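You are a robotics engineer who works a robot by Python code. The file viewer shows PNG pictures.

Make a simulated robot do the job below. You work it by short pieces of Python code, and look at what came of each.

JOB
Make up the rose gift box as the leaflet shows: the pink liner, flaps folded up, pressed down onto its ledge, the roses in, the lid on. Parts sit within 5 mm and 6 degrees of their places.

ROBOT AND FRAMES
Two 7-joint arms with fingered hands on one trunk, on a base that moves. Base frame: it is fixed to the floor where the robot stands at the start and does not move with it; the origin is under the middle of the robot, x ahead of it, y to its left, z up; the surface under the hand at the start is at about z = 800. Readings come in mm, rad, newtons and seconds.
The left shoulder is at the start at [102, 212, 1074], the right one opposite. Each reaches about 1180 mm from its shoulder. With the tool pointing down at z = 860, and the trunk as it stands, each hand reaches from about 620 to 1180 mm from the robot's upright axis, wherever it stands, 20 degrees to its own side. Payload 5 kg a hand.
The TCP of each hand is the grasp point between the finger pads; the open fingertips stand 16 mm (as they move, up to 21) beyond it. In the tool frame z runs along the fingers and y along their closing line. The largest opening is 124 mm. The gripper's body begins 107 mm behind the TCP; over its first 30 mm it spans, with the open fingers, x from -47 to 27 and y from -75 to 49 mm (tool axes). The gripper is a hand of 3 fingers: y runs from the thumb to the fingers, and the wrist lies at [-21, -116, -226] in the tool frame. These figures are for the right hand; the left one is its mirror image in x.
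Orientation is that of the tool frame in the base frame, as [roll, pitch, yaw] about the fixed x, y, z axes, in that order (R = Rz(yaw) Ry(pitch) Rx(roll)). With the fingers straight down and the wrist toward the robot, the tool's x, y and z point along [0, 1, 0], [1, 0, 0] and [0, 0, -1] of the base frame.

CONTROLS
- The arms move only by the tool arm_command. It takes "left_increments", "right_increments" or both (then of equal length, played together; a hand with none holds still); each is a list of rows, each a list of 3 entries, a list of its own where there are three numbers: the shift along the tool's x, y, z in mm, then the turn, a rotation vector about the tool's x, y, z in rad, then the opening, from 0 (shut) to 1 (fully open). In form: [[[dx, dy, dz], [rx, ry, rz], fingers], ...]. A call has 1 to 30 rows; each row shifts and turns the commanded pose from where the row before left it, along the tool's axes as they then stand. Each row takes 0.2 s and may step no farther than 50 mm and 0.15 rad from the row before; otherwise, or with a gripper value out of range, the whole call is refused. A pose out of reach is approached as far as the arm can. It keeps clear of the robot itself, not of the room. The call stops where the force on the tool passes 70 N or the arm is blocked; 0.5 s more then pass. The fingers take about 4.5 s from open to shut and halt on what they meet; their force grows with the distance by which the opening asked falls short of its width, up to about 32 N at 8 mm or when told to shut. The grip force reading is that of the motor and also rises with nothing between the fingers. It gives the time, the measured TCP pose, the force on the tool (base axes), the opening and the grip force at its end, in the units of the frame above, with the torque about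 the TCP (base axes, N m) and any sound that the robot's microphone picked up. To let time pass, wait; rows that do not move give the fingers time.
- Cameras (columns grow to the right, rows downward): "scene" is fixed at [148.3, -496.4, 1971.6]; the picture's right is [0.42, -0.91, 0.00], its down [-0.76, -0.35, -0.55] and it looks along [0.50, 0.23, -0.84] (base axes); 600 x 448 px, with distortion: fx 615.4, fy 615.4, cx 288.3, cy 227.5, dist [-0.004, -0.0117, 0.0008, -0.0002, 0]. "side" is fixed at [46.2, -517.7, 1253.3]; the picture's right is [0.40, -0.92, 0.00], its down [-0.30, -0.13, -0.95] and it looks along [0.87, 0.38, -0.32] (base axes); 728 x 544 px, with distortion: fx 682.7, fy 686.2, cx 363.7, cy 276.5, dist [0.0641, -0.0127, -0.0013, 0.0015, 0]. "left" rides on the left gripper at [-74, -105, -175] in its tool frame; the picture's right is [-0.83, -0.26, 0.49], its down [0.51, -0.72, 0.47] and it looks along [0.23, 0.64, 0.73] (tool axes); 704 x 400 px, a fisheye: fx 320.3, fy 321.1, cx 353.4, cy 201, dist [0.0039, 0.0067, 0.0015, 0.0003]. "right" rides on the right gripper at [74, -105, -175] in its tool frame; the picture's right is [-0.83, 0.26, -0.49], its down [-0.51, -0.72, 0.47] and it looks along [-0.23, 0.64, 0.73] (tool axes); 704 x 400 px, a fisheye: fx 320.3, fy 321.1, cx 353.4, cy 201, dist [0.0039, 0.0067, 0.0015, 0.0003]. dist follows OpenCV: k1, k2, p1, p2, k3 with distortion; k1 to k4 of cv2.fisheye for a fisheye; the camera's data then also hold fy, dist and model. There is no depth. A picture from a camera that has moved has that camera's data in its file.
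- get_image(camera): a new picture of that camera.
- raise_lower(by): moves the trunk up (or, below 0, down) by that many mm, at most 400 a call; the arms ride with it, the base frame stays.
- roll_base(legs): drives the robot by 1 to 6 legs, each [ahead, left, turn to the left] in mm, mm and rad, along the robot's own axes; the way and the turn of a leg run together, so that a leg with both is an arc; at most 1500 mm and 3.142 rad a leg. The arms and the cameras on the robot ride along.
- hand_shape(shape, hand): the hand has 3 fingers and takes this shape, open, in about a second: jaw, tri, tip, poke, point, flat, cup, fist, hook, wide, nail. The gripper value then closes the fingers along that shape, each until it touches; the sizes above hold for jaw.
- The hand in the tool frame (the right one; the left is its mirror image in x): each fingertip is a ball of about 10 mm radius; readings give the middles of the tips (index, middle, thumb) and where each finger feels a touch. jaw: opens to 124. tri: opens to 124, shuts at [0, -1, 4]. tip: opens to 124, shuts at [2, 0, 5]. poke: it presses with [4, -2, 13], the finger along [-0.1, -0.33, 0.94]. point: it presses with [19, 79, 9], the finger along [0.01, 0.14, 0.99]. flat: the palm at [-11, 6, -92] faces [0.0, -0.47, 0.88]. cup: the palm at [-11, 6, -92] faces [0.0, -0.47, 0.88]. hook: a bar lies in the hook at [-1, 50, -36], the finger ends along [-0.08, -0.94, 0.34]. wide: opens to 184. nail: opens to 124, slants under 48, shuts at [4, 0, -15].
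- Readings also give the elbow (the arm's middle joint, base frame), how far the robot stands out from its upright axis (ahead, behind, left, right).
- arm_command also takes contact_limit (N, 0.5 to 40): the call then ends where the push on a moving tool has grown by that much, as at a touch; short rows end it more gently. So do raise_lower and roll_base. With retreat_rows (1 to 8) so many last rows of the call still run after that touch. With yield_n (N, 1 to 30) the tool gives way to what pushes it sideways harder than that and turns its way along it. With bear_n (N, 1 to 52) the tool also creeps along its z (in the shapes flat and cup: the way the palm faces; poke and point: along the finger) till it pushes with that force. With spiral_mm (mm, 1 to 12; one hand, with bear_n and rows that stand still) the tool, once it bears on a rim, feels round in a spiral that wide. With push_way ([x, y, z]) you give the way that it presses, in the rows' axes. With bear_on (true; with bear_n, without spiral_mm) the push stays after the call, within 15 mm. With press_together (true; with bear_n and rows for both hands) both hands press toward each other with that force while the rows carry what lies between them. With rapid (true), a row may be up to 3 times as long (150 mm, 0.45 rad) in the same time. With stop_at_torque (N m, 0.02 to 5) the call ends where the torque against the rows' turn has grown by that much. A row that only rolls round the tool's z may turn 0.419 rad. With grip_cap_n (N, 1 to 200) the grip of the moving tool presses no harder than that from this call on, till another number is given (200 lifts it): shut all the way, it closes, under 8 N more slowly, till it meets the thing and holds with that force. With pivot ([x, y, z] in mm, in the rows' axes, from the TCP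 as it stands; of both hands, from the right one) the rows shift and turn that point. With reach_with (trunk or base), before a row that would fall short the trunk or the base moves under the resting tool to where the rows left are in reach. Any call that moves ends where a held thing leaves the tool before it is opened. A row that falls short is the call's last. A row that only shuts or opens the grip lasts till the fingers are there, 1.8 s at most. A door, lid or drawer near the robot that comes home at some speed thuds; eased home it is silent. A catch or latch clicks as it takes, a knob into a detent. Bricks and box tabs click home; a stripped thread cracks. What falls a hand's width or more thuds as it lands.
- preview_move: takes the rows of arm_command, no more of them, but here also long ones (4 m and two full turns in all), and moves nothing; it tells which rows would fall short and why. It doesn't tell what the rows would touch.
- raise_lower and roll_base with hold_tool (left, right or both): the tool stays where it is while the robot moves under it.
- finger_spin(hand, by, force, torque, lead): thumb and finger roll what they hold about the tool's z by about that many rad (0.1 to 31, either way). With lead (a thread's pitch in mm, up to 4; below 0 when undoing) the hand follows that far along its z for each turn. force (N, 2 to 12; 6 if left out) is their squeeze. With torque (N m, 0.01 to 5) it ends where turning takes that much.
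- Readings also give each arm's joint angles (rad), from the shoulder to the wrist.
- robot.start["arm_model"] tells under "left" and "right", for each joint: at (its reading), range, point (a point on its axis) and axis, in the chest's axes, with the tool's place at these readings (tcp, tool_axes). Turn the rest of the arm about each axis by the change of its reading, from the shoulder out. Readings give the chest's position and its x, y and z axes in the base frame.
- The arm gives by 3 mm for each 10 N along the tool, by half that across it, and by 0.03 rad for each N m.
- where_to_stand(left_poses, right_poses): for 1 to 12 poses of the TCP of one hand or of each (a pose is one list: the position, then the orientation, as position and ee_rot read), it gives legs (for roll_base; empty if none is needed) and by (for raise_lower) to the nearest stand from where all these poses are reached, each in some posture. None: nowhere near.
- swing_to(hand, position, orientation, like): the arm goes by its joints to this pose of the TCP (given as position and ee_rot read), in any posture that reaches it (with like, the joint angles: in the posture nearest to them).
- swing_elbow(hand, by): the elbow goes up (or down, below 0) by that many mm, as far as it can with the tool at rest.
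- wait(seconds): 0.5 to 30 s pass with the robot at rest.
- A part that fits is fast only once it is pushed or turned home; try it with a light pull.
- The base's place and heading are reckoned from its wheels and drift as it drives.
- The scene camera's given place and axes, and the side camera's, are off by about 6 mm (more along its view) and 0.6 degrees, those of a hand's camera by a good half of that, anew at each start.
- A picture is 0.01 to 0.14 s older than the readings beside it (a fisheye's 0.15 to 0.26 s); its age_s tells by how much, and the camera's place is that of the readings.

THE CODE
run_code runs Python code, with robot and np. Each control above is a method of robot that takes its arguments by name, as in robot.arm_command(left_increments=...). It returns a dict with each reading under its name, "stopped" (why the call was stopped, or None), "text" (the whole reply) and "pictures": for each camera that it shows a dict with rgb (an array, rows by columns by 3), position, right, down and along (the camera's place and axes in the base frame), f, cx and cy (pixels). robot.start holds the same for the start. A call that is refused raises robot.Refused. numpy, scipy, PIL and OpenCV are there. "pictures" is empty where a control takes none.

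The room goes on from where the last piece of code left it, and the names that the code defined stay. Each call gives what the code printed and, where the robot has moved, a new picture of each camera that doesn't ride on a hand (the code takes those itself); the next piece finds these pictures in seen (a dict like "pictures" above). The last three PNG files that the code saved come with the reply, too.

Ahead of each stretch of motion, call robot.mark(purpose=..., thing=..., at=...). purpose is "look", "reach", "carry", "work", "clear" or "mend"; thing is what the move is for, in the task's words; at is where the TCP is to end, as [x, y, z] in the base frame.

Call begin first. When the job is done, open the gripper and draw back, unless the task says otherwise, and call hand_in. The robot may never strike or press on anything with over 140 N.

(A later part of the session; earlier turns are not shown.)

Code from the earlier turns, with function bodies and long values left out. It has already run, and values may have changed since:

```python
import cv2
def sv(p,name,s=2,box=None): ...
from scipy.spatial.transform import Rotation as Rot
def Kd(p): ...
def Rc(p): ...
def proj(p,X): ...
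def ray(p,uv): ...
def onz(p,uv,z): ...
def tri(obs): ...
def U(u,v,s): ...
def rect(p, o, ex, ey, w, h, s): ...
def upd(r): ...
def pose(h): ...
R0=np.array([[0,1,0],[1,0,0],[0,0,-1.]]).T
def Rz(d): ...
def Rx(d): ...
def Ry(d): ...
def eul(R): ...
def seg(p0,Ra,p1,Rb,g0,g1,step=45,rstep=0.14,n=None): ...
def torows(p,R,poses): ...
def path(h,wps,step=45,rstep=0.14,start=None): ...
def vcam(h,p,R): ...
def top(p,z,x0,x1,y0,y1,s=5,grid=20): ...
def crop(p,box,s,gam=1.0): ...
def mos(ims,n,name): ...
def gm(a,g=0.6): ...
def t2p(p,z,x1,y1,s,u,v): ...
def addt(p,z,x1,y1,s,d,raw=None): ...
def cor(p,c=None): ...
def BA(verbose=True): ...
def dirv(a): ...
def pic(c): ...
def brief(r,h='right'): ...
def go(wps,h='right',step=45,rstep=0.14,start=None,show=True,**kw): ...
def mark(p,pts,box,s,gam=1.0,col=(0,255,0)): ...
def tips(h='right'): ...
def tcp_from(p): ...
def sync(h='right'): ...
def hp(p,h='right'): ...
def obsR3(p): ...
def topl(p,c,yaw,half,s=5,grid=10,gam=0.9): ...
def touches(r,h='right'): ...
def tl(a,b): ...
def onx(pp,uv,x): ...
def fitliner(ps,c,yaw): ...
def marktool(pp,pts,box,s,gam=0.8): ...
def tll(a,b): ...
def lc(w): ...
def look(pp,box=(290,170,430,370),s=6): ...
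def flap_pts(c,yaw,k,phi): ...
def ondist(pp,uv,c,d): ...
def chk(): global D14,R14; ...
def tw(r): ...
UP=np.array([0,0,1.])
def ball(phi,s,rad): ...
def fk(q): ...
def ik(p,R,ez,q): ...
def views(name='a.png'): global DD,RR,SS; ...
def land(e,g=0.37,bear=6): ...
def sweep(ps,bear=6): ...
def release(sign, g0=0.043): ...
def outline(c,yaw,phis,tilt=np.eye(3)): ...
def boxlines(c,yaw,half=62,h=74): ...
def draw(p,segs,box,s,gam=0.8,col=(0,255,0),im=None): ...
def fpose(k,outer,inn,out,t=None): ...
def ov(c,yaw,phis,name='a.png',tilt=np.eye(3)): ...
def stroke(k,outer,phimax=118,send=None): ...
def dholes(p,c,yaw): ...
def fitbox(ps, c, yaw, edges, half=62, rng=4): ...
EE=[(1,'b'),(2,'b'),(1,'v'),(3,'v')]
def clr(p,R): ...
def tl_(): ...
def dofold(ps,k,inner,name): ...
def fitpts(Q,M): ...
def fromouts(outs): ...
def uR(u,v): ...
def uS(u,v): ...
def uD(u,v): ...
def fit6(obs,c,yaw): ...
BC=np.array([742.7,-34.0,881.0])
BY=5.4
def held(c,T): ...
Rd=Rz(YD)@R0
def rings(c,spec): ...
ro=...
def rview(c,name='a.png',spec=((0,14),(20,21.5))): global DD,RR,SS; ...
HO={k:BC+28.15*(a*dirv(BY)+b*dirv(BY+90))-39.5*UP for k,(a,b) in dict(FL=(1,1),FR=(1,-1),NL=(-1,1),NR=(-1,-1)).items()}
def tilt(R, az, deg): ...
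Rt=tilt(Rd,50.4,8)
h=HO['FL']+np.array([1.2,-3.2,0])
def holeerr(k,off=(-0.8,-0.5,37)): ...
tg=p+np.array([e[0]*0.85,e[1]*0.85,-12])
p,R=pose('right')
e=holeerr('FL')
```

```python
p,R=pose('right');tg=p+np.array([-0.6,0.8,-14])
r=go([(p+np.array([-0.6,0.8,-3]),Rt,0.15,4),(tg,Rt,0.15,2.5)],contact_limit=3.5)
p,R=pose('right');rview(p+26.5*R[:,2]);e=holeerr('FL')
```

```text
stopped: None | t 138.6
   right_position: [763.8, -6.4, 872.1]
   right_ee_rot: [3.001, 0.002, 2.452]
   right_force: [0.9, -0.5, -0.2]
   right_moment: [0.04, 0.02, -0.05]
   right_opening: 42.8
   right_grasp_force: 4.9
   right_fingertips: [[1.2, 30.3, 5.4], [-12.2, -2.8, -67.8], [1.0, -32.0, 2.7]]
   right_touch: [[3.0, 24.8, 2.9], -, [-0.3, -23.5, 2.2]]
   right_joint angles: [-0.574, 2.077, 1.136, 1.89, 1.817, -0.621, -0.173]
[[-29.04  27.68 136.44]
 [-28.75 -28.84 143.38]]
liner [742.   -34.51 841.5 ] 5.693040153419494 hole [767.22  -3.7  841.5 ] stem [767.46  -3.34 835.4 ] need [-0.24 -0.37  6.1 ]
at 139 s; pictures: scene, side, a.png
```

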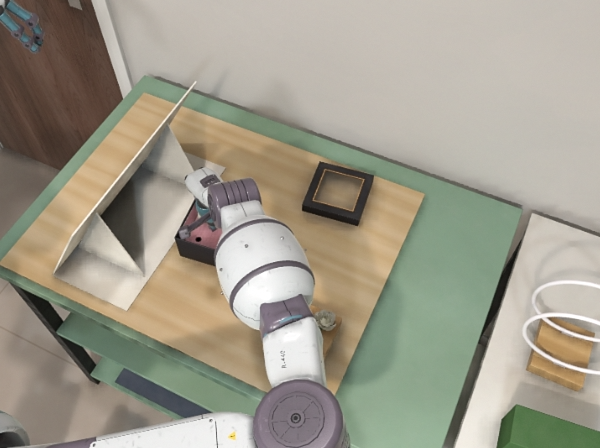

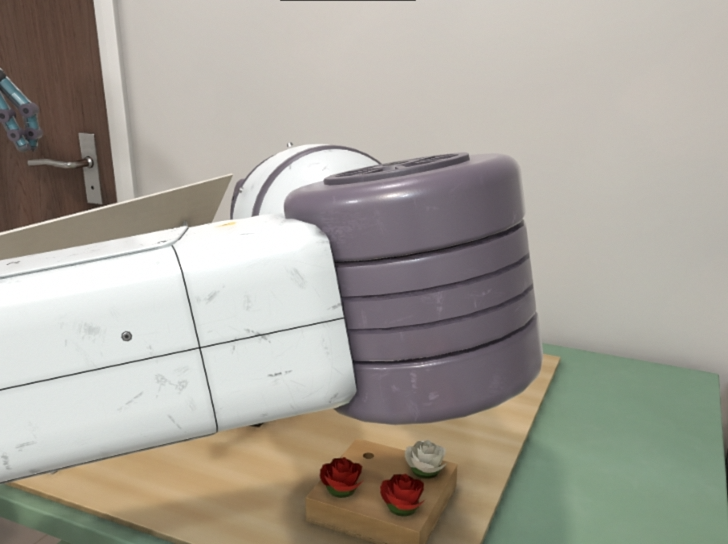

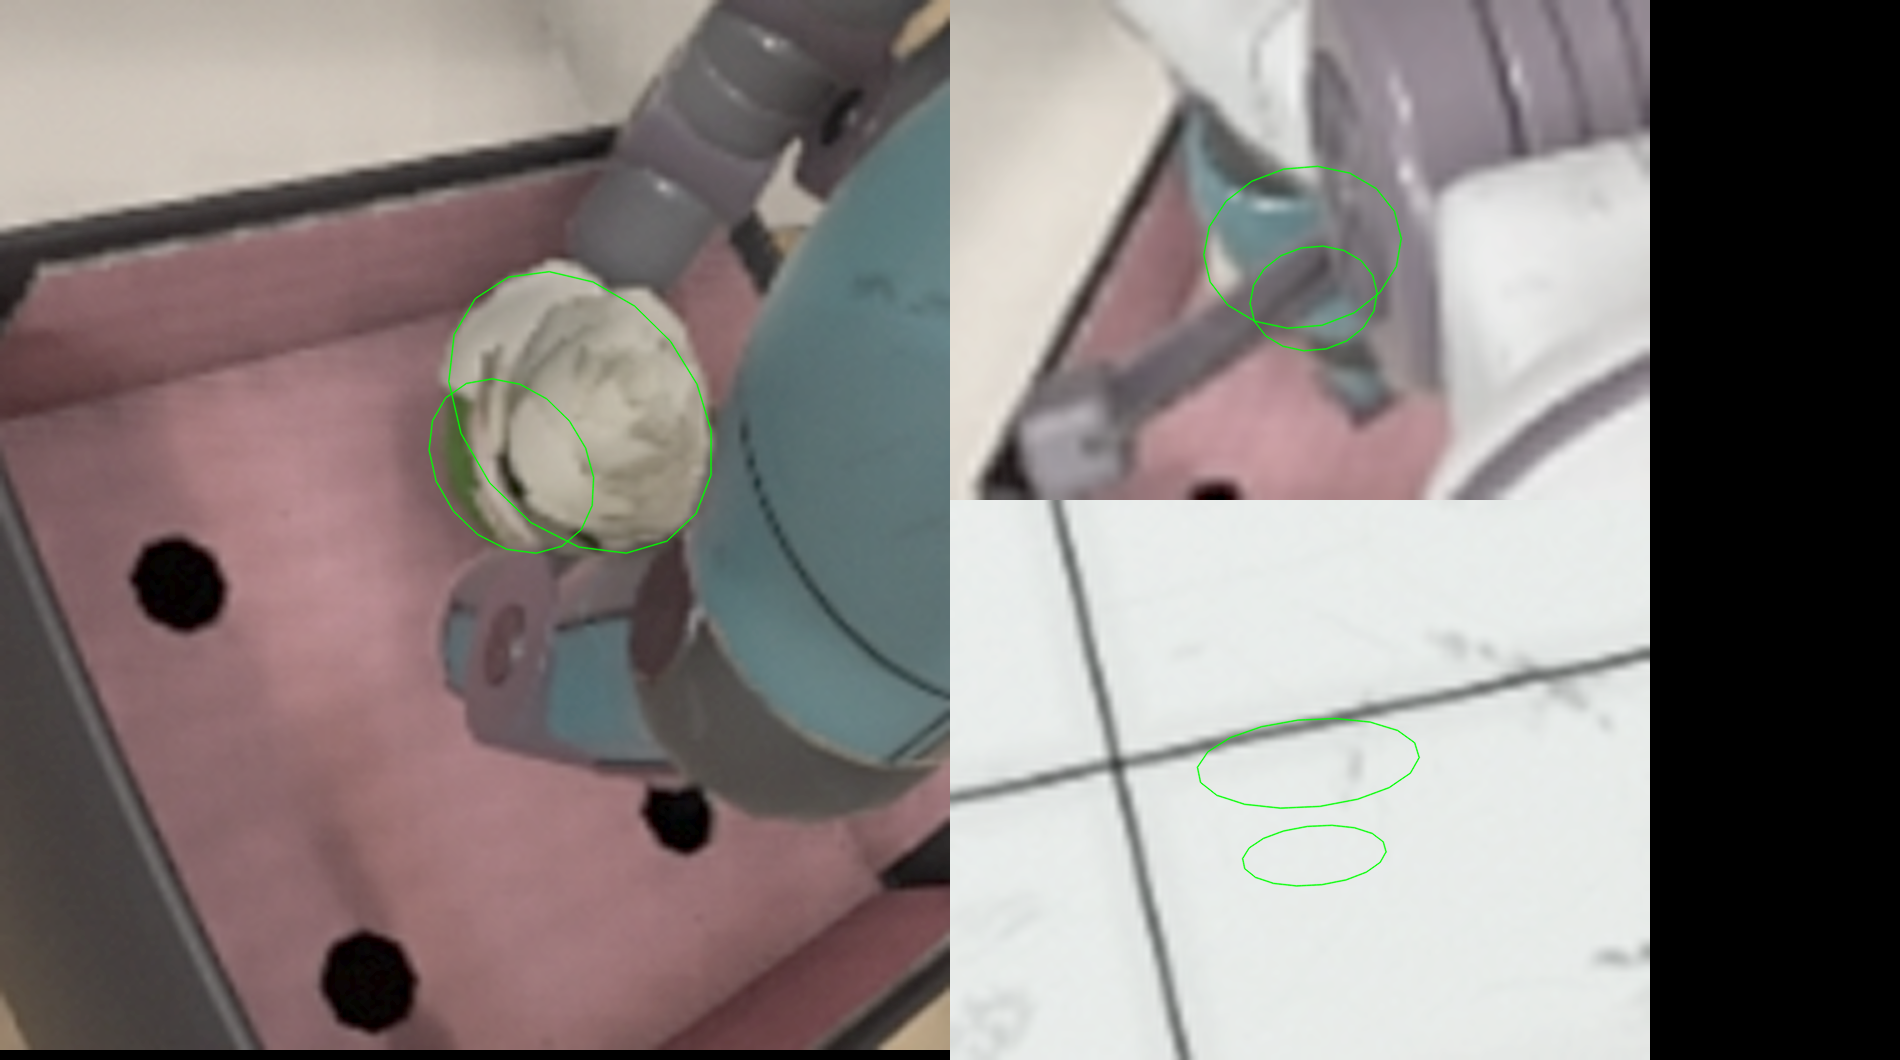

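```python
p,R=pose('right')
robot.mark(purpose='clear',thing='white rose',at=(p+60*UP).tolist())
r=upd(robot.arm_command(right_increments=[[[0,0,0],[0,0,0],0.415]]));brief(r)
p,R=pose('right');rview(HO['FL']);e=holeerr('FL')
```

```text
stopped: None | t 139.9
   right_position: [763.6, -6.4, 872.0]
   right_ee_rot: [3.001, 0.002, 2.452]
   right_force: [-0.1, -0.7, 0.0]
   right_mean force: [0.03, -1.0, 0.31]
   right_moment: [0.02, -0.02, -0.01]
   right_opening: 50.0
   right_grasp_force: 0.2
   right_fingertips: [[0.6, 33.5, 4.8], [-12.2, -2.8, -67.8], [0.1, -36.2, 3.2]]
   right_touch: [[7.9, 44.8, -3.0], -, -]
   right_joint angles: [-0.574, 2.077, 1.136, 1.89, 1.817, -0.623, -0.173]
[[-27.44  28.92 133.56]]
liner [743.33 -33.17 841.5 ] 5.4 hole [768.71  -2.5  841.5 ] stem [767.26  -3.34 835.3 ] need [1.45 0.84 6.2 ]
at 140 s; pictures: scene, side, a.png
```

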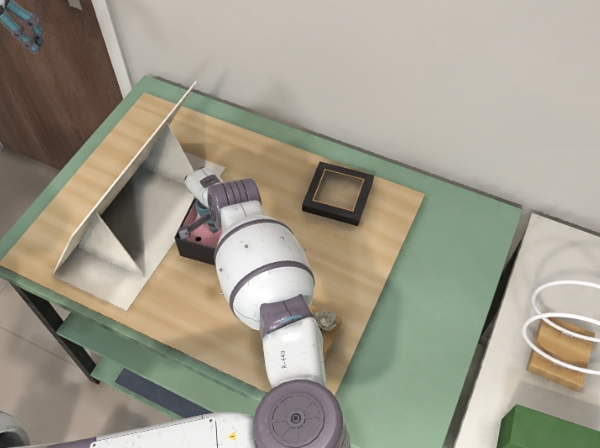

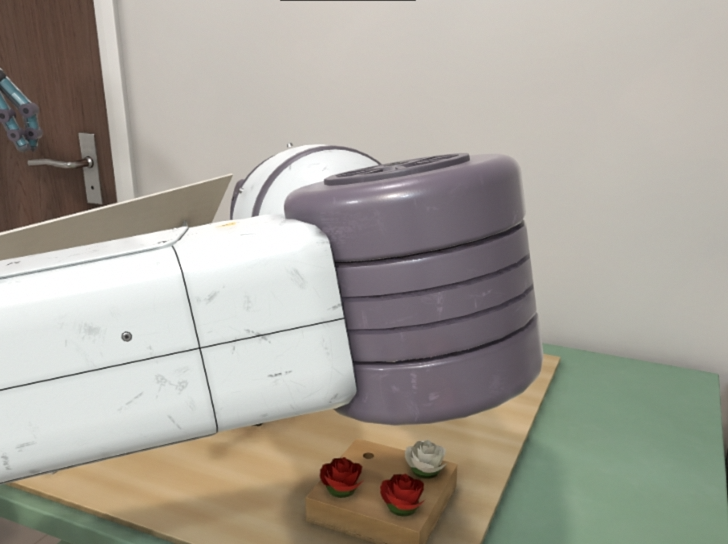

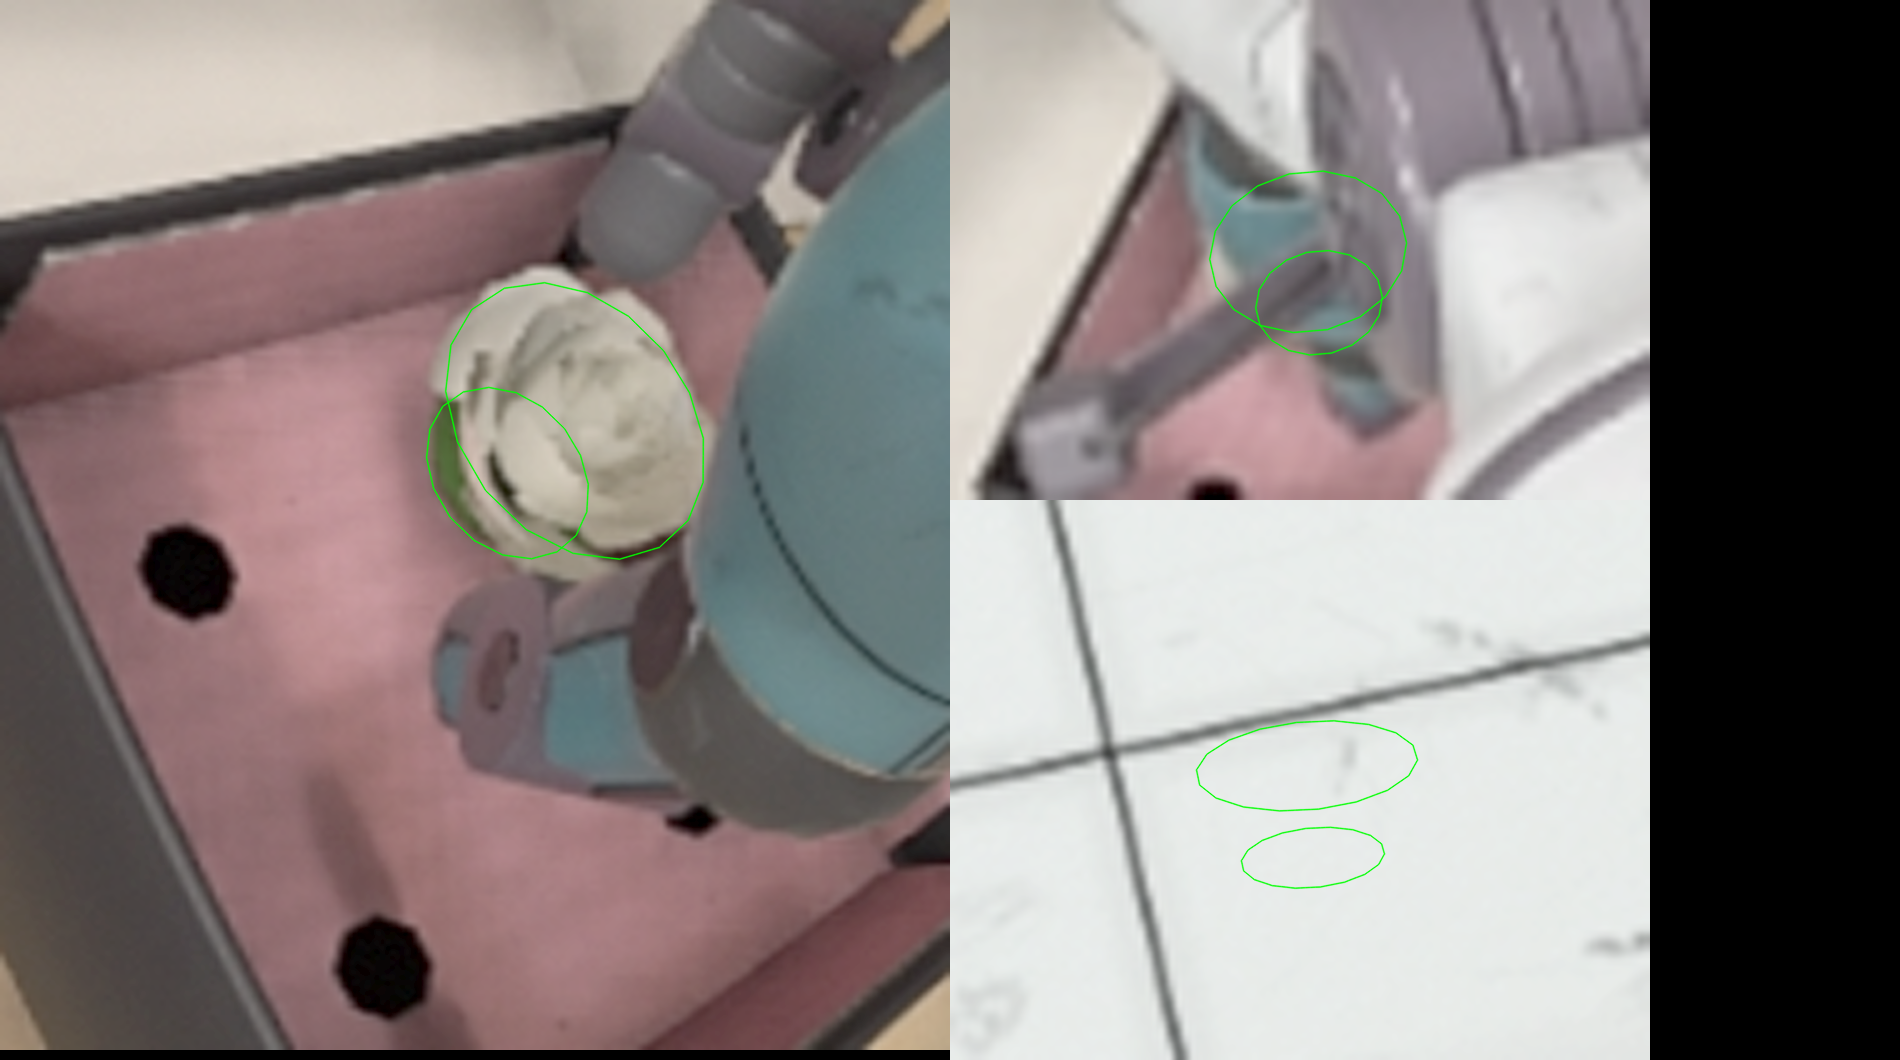

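```python
RR_rel=RR
p,R=pose('right')
for yaw,az,dg in [(50.4,-39.6,12),(-24.6,5.4,12),(-30,-5,11),(-39.6,-39.6,9)]:
    Rq=tilt(Rz(yaw)@R0,az,dg);q=HO['FR']-36*Rq[:,2]
    t=robot.preview_move(right_increments=torows(p,R,[(p+70*UP,R,0.4),(q+70*UP,Rq,0.4),(q,Rq,0.4)]))['text']
    print(yaw,az,dg,q,clr(q,Rq),clr(q+60*UP,Rq),t)
print([j['range'] for j in robot.start['arm_model']['right']['joints']] if 'joints' in robot.start['arm_model']['right'] else robot.start['arm_model']['right'])
ims=[]
for x in (0,11):
    im=gm(rect(cor(RR),p+R@np.array([x,-80,-70]),R[:,1],R[:,2],160,110,5),0.8).copy()
    for y in range(-80,81,10):
        for z in range(-70,41,10): cv2.drawMarker(im,((y+80)*5,(z+70)*5),(0,255,0) if y*z else (255,0,0),cv2.MARKER_CROSS,5)
    ims.append(im)
mos(ims,2,'a.png')
```

```text
50.4 -39.6 12 [767.61 -54.6  876.71] 119.9 93.3 every row is in reach
right fingertips at the last pose, as now bent (base frame): [[791.0, -30.0, 872.0], [765.0, -56.0, 946.0], [746.0, -84.0, 874.0]]
-24.6 5.4 12 [765.92 -60.08 876.71] 64.5 74.8 every row is in reach
right fingertips at the last pose, as now bent (base frame): [[798.0, -75.0, 878.0], [745.0, -72.0, 941.0], [735.0, -46.0, 867.0]]
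-30 -5 11 [766.53 -58.78 876.84] 43.4 58.7 every row is in reach
right fingertips at the last pose, as now bent (base frame): [[797.0, -77.0, 877.0], [746.0, -68.0, 942.0], [738.0, -42.0, 868.0]]
-39.6 -39.6 9 [769.03 -55.79 877.06] 6.2 33.5 every row is in reach
right fingertips at the last pose, as now bent (base frame): [[796.0, -79.0, 877.0], [752.0, -57.0, 944.0], [743.0, -34.0, 868.0]]
{'at': [0.73059, 1.786, 0.39549, 1.88443, 1.69419, -1.35333, 0.39985], 'range': [[-1.15192, 2.96706], [-0.40143, 2.56563], [-2.56563, 2.56563], [0.03491, 2.51327], [-2.86234, 2.86234], [-2.00713, 2.00713], [-3.00197, 3.00197]], 'point': [[20.0, -128.0, 0.0], [20.0, -211.7, 0.0], [-0.5, -351.9, 22.8], [-32.5, -676.2, 108.2], [32.3, -655.0, 237.1], [170.1, -541.0, 478.4], [222.9, -541.0, 463.0]], 'axis': [[0.0, -1.0, 0.0], [-0.7448, 0.0, -0.6673], [-0.1425, -0.9769, 0.159], [-0.8885, 0.197, 0.4144], [0.4588, 0.3796, 0.8034], [0.1083, -0.9213, 0.3734], [0.9601, -0.0004, -0.2796]], 'slides': [False, False, False, False, False, False, False], 'tcp': [397.8, -519.7, 367.0], 'tool_axes': [[0.0006, 1.0, 0.0004], [0.8011, -0.0007, 0.5985], [0.5985, 0.0, -0.8011]]}
at 140 s; pictures: scene, side, a.png
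```

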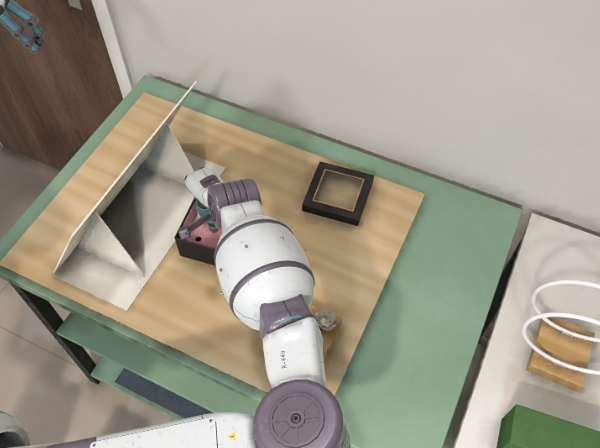

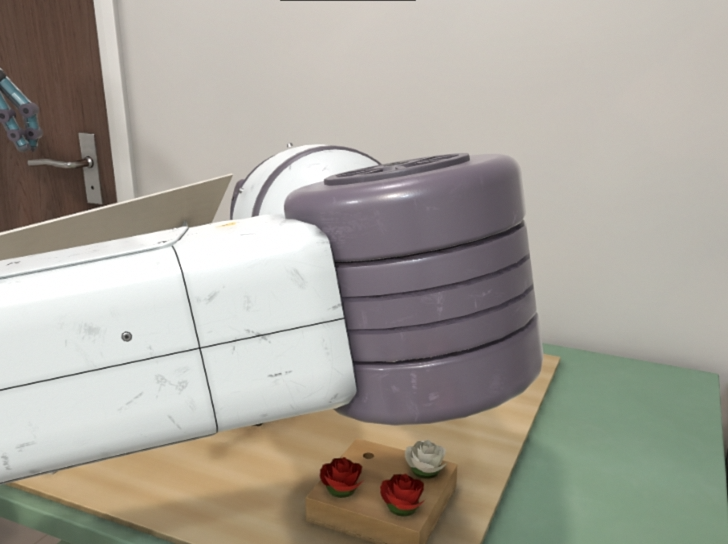

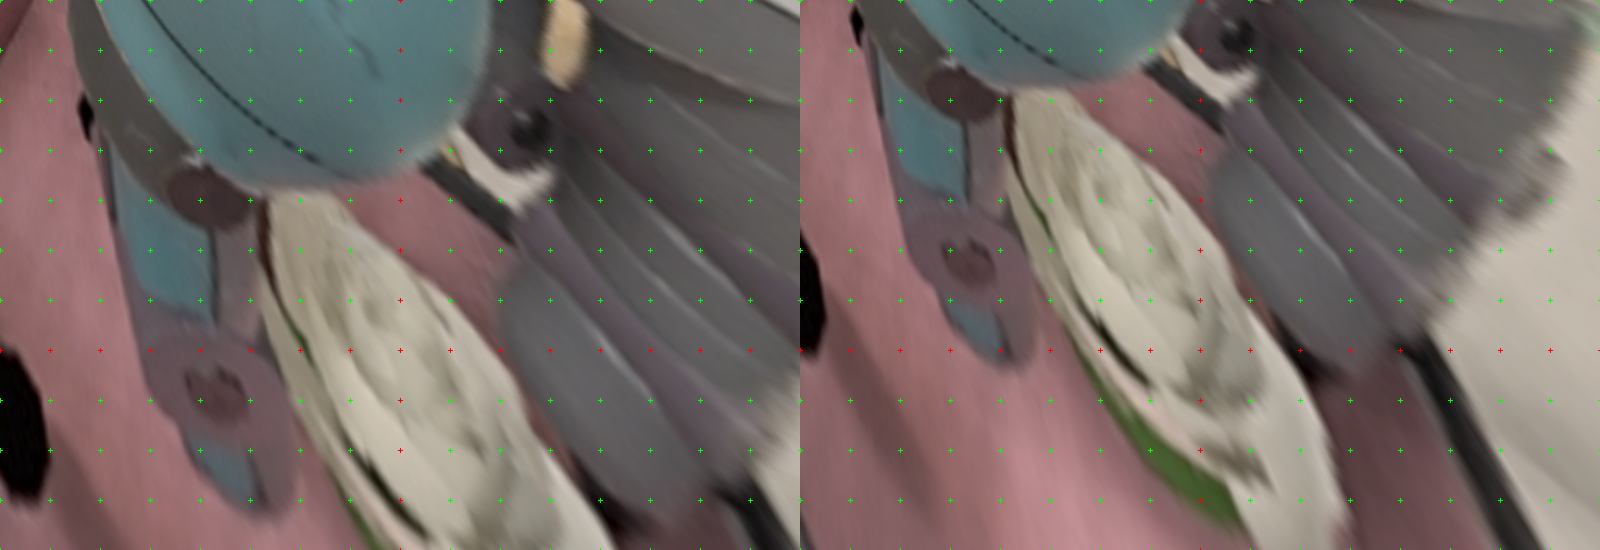

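```python
p,R=pose('right')
r=go([(p+np.array([-0.6,-0.8,8]),Rt,0.415,5),(p+np.array([-1,-1,48]),Rt,0.415,14)],show=False)
R1=hp(pic('right'))
p,R=pose('right');tg=ro['WR']+np.array([0,0,62])
robot.mark(purpose='reach',thing='white rose',at=[*tg[:2],861.5])
r=go([(p+np.array([-15,-38,10]),Rd,0.48),(tg+np.array([8,22,22]),Rd,0.48),(tg+8*UP,Rd,0.48,20),(tg,Rd,0.48,8)])
rview(ro['WR'])
mos([draw(R1,rings(HO['FL'],[(841.5,14),(861.5,21.5)]),(220,190,430,400),4),crop(SS,(165,180,265,280),8,0.8)],2,'b.png')
```

```text
stopped: None | t 144.0
   right_position: [642.1, -334.8, 892.4]
   right_ee_rot: [3.14, -0.007, 2.447]
   right_force: [-0.7, 0.5, 0.1]
   right_moment: [0.0, 0.0, 0.0]
   right_opening: 58.0
   right_grasp_force: 0.1
   right_fingertips: [[-0.4, 38.6, 5.1], [-11.6, -4.2, -56.9], [0.0, -40.0, 2.8]]
   right_joint angles: [-0.356, 1.592, 1.086, 1.751, 2.026, -1.161, -0.75]
at 144 s; pictures: scene, side, a.png, b.png
```

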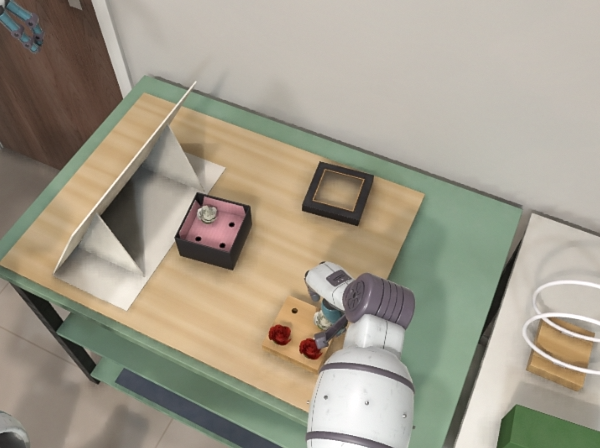

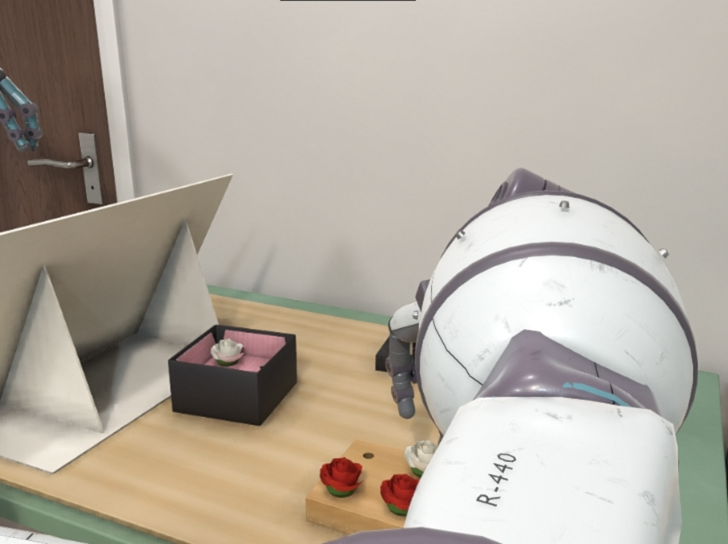

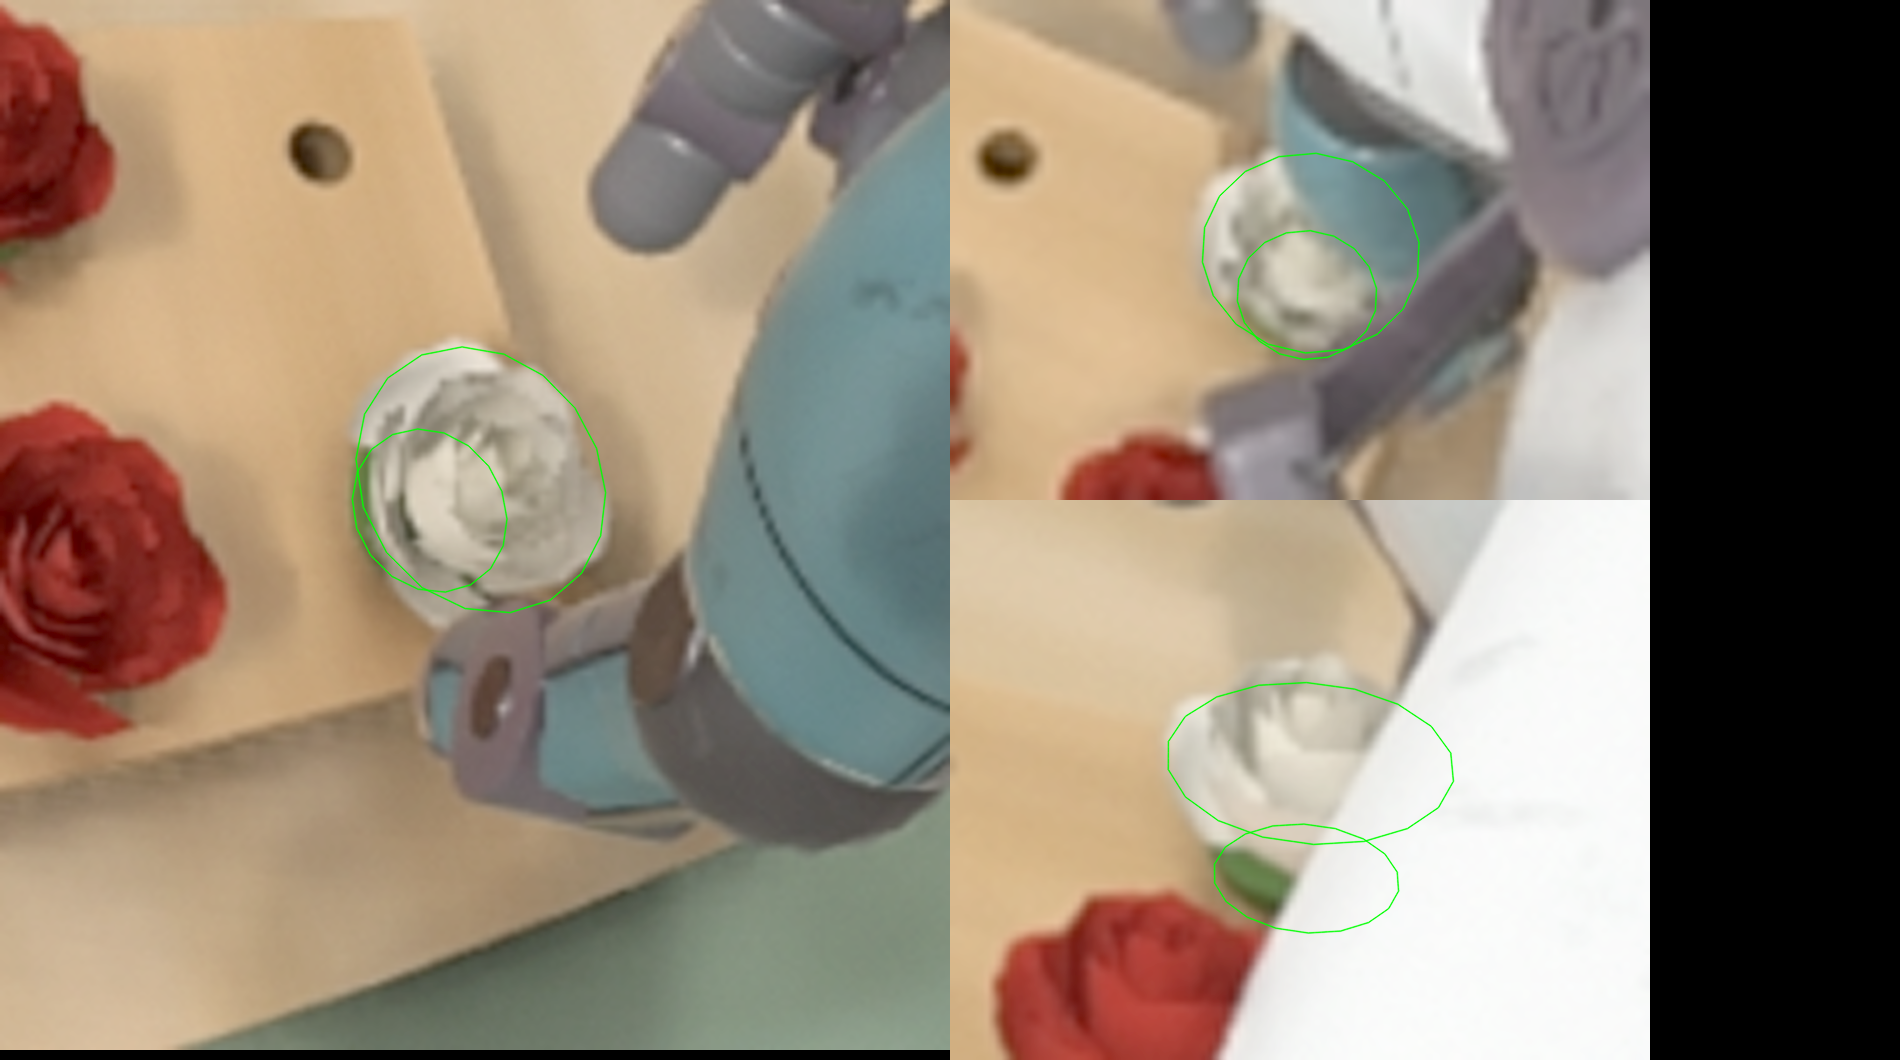

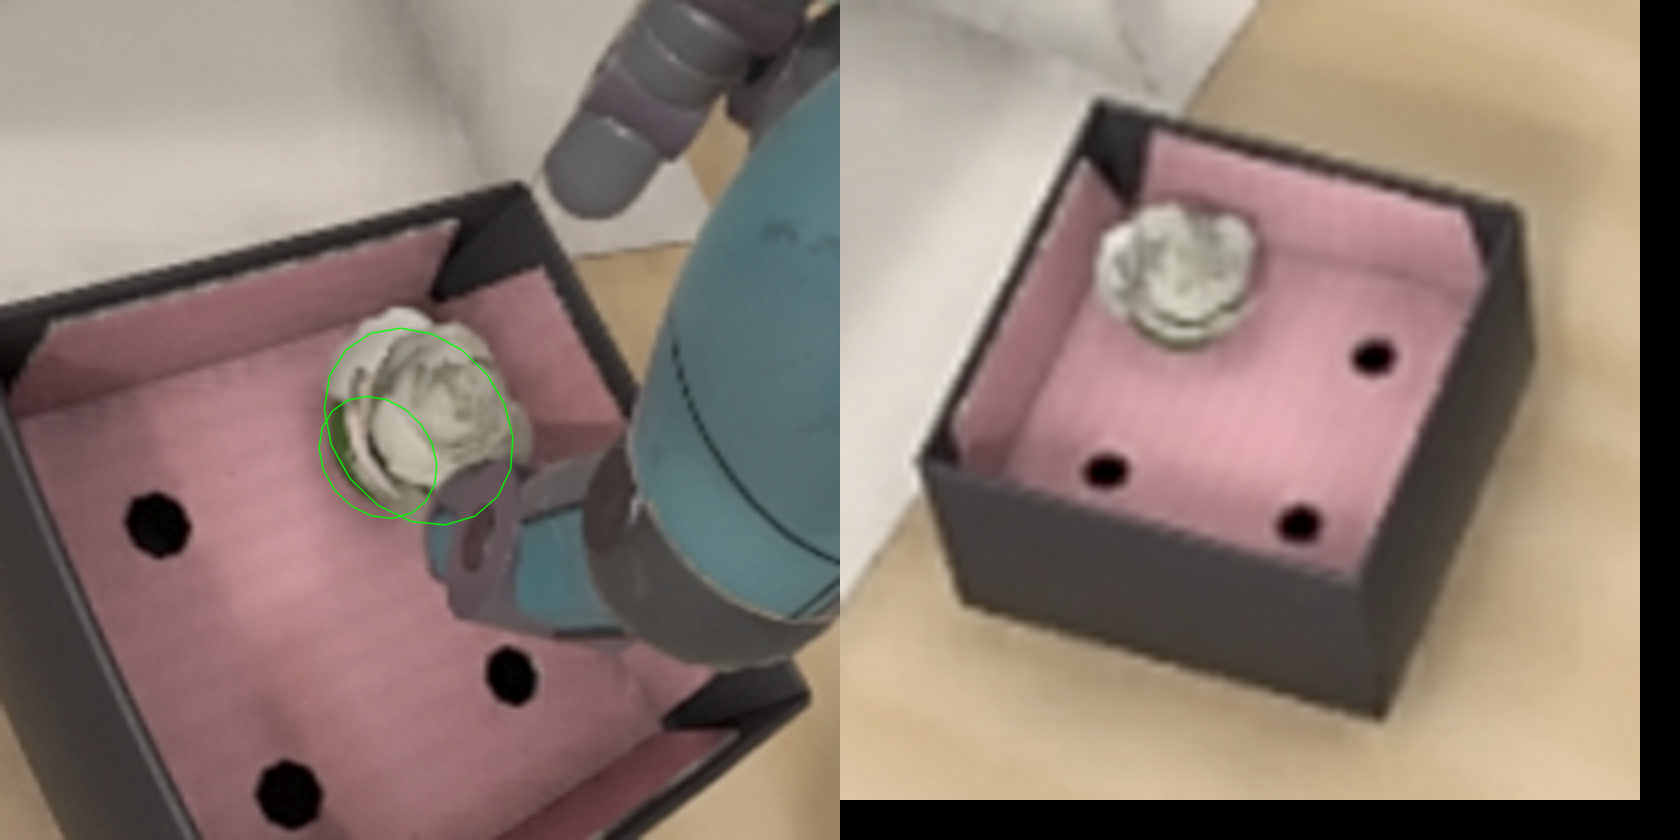

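```python
print(fitliner([SS],BC-39.5*UP,BY));print(fitliner([R1],BC-39.5*UP,BY));print(fitbox([SS,DD],BC,BY,EE))
tg=np.array([644.2,-333.7,861.8])
r=go([([644.2,-333.7,882],Rd,0.48,11),(tg,Rd,0.48,10)],contact_limit=5)
if r['stopped'] is None:
    r=upd(robot.arm_command(right_increments=[[[0,0,0],[0,0,0],0.15]],grip_cap_n=5));brief(r);print(tw(r))
rview(ro['WR'])
```

```text
[[ 30.93 -25.32  79.5 ]
 [-25.74 -26.9   91.25]
 [-27.08  29.49  86.31]]
(array([744.33, -31.78, 841.5 ]), np.float64(6.951906179221491))
[[ 33.44 -26.7  125.94]
 [-23.62 -28.26 144.62]
 [-25.15  29.4  136.56]]
(array([746.62, -32.54, 841.5 ]), np.float64(6.793991164005421))
(array([744.07, -31.81, 881.  ]), np.float64(6.856323392047037), 136, np.float64(0.09042174986182486))
stopped: None | t 145.7
   right_position: [643.6, -333.4, 863.5]
   right_ee_rot: [-3.139, 0.001, 2.448]
   right_force: [-0.2, -0.2, 0.4]
   right_moment: [0.0, 0.03, -0.01]
   right_opening: 58.0
   right_grasp_force: 0.1
   right_fingertips: [[-0.4, 38.6, 5.1], [-11.6, -4.2, -56.9], [0.0, -40.0, 2.8]]
   right_joint angles: [-0.377, 1.592, 1.049, 1.756, 2.016, -1.105, -0.773]
stopped: None | t 147.0
   right_position: [643.7, -333.3, 863.8]
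   right_ee_rot: [-3.139, 0.003, 2.448]
   right_force: [-0.6, 0.1, 0.5]
   right_mean force: [-0.05, -0.31, 0.0]
   right_moment: [-0.06, -0.01, 0.0]
   right_opening: 44.7
   right_grasp_force: 5.0
   right_fingertips: [[1.7, 30.8, 5.3], [-11.6, -4.5, -64.0], [-0.7, -33.2, 2.1]]
   right_touch: [[1.3, 22.1, 4.1], -, [-0.9, -24.7, 2.3]]
   right_joint angles: [-0.377, 1.592, 1.049, 1.756, 2.016, -1.105, -0.773]
[array([ 656.83, -315.49,  859.64]), None, array([ 628.6 , -352.88,  861.57])]
at 147 s; pictures: scene, side, a.png
```

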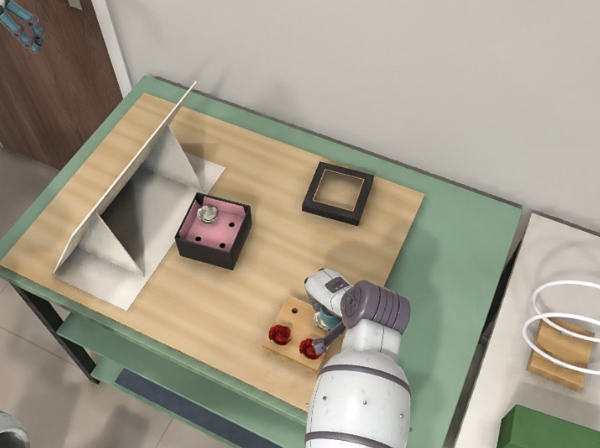

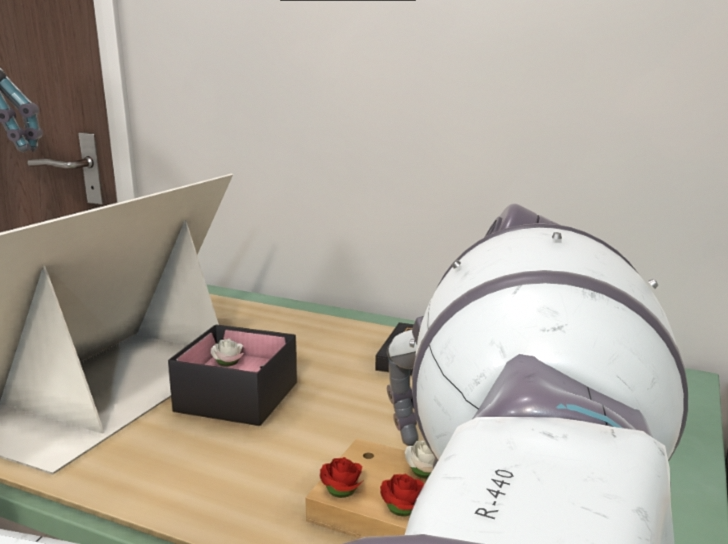

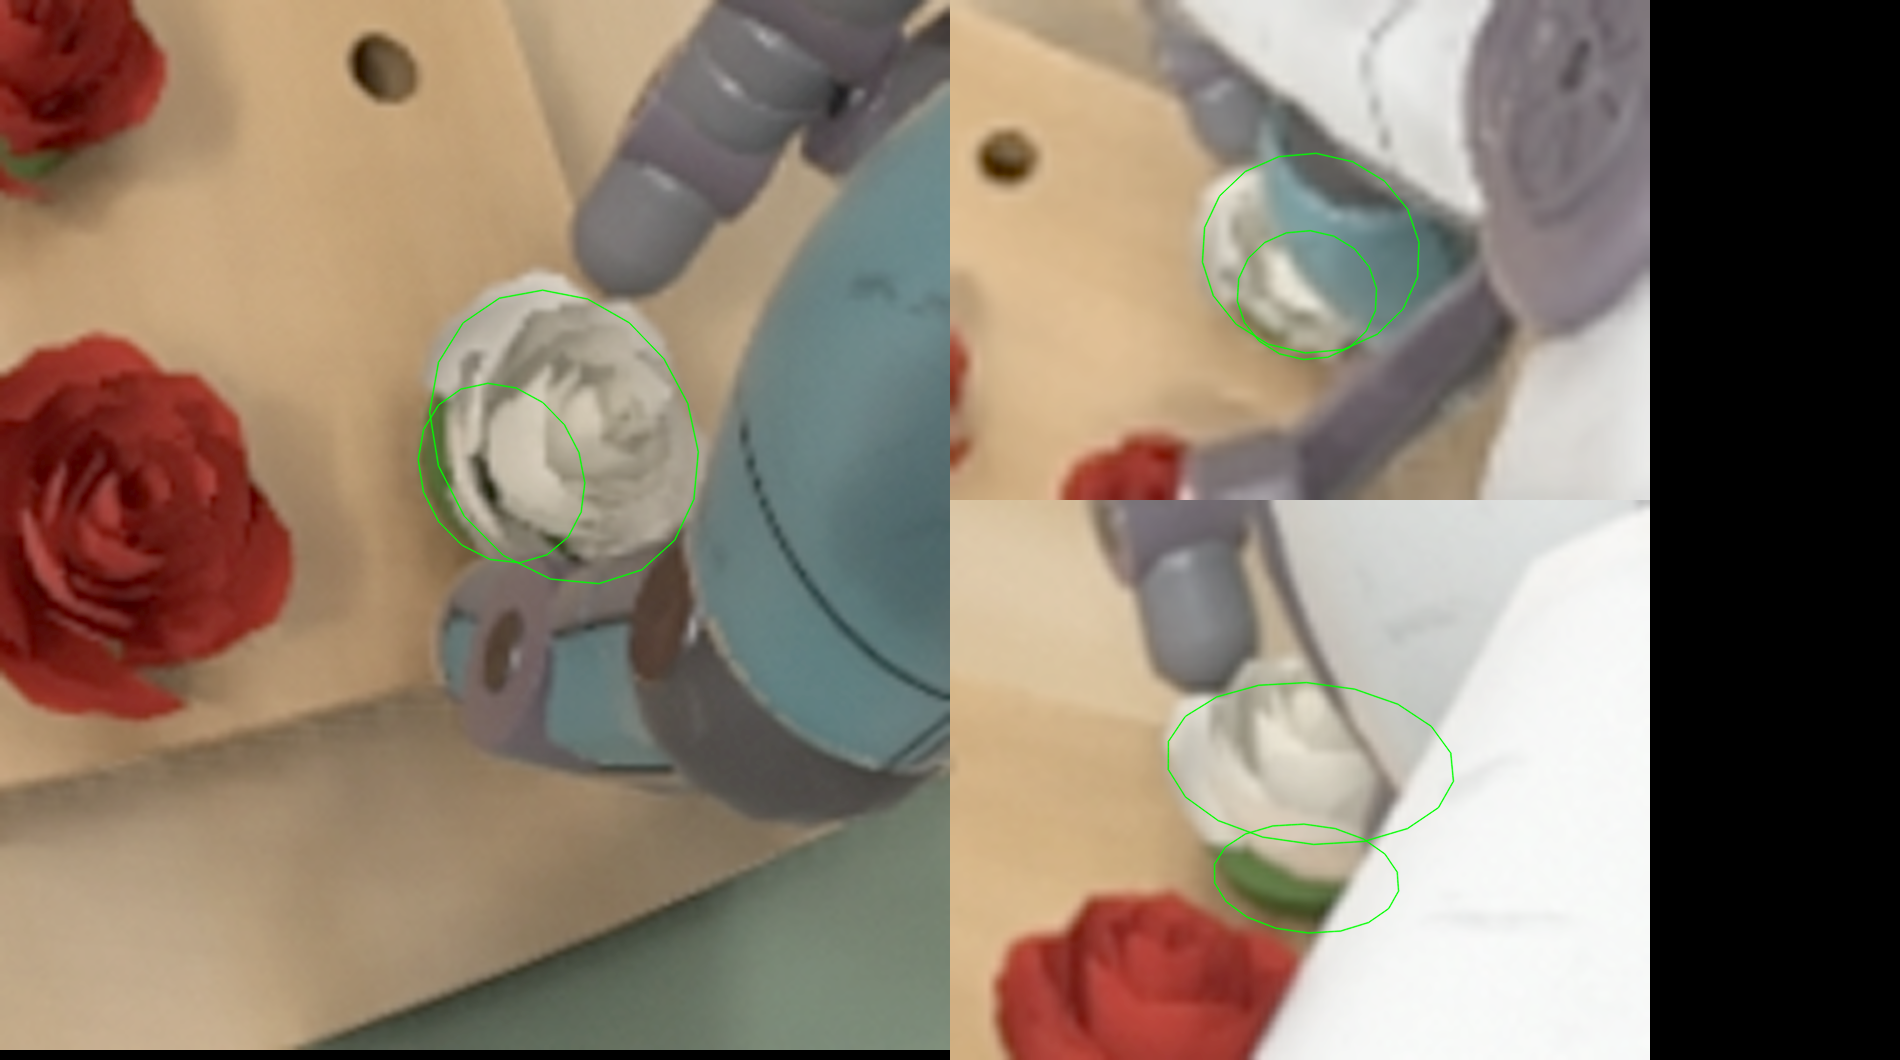

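```python
BC=np.array([744.1,-31.8,881.]);BY=6.9
def mkHO(): return {k:BC+28.15*(a*dirv(BY)+b*dirv(BY+90))-39.5*UP for k,(a,b) in dict(FL=(1,1),FR=(1,-1),NL=(-1,1),NR=(-1,-1)).items()}
HO=mkHO();Rd=Rz(BY+45)@R0
Rt=tilt(Rd,BY+225,9);off=np.array([0.3,-1.0,41.])
tg=HO['NR']+np.array([0,-1,20])-Rt@off;print(tg)
p,R=pose('right')
wps=[(p+24*UP,R,0.15,8),(p+54*UP,R,0.15,30),(p+np.array([12,45,85]),Rd,0.15,45),(tg+np.array([-8,-30,52]),Rt,0.15,45),(tg+42*UP,Rt,0.15,17),(tg+8*UP,Rt,0.15,14),(tg,Rt,0.15,8)]
print(robot.preview_move(right_increments=path('right',wps))['text']);print(clr(tg,Rt),clr(tg+45*UP,Rt))
robot.mark(purpose='carry',thing='white rose',at=[*tg[:2],876.])
r=go(wps)
p,R=pose('right');rview(p+30.8*R[:,2]);e=holeerr('NR',off)
```

```text
[724.34 -58.49 901.84]
every row is in reach
right fingertips at the last pose, as now bent (base frame): [[743.0, -34.0, 894.0], [738.0, -62.0, 968.0], [705.0, -84.0, 906.0]]
113.6 95.6
stopped: None | t 150.8
   right_position: [727.4, -58.5, 902.3]
   right_ee_rot: [-2.988, -0.004, 2.476]
   right_force: [0.5, -0.2, 0.0]
   right_moment: [0.01, 0.04, -0.01]
   right_opening: 43.5
   right_grasp_force: 5.2
   right_fingertips: [[0.4, 29.7, 5.1], [-12.6, -4.2, -67.6], [0.3, -32.5, 4.0]]
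   right_touch: [[0.7, 22.7, 3.9], -, [-1.0, -23.9, 3.3]]
   right_joint angles: [-0.459, 2.096, 1.124, 1.859, 1.871, -0.99, -0.183]
[[-28.84  26.05 119.25]]
liner [743.67 -33.96 841.5 ] 6.9 hole [719.1  -65.29 841.5 ] stem [722.55 -63.93 861.94] need [ -3.45  -1.37 -20.44]
at 151 s; pictures: scene, side, a.png
```

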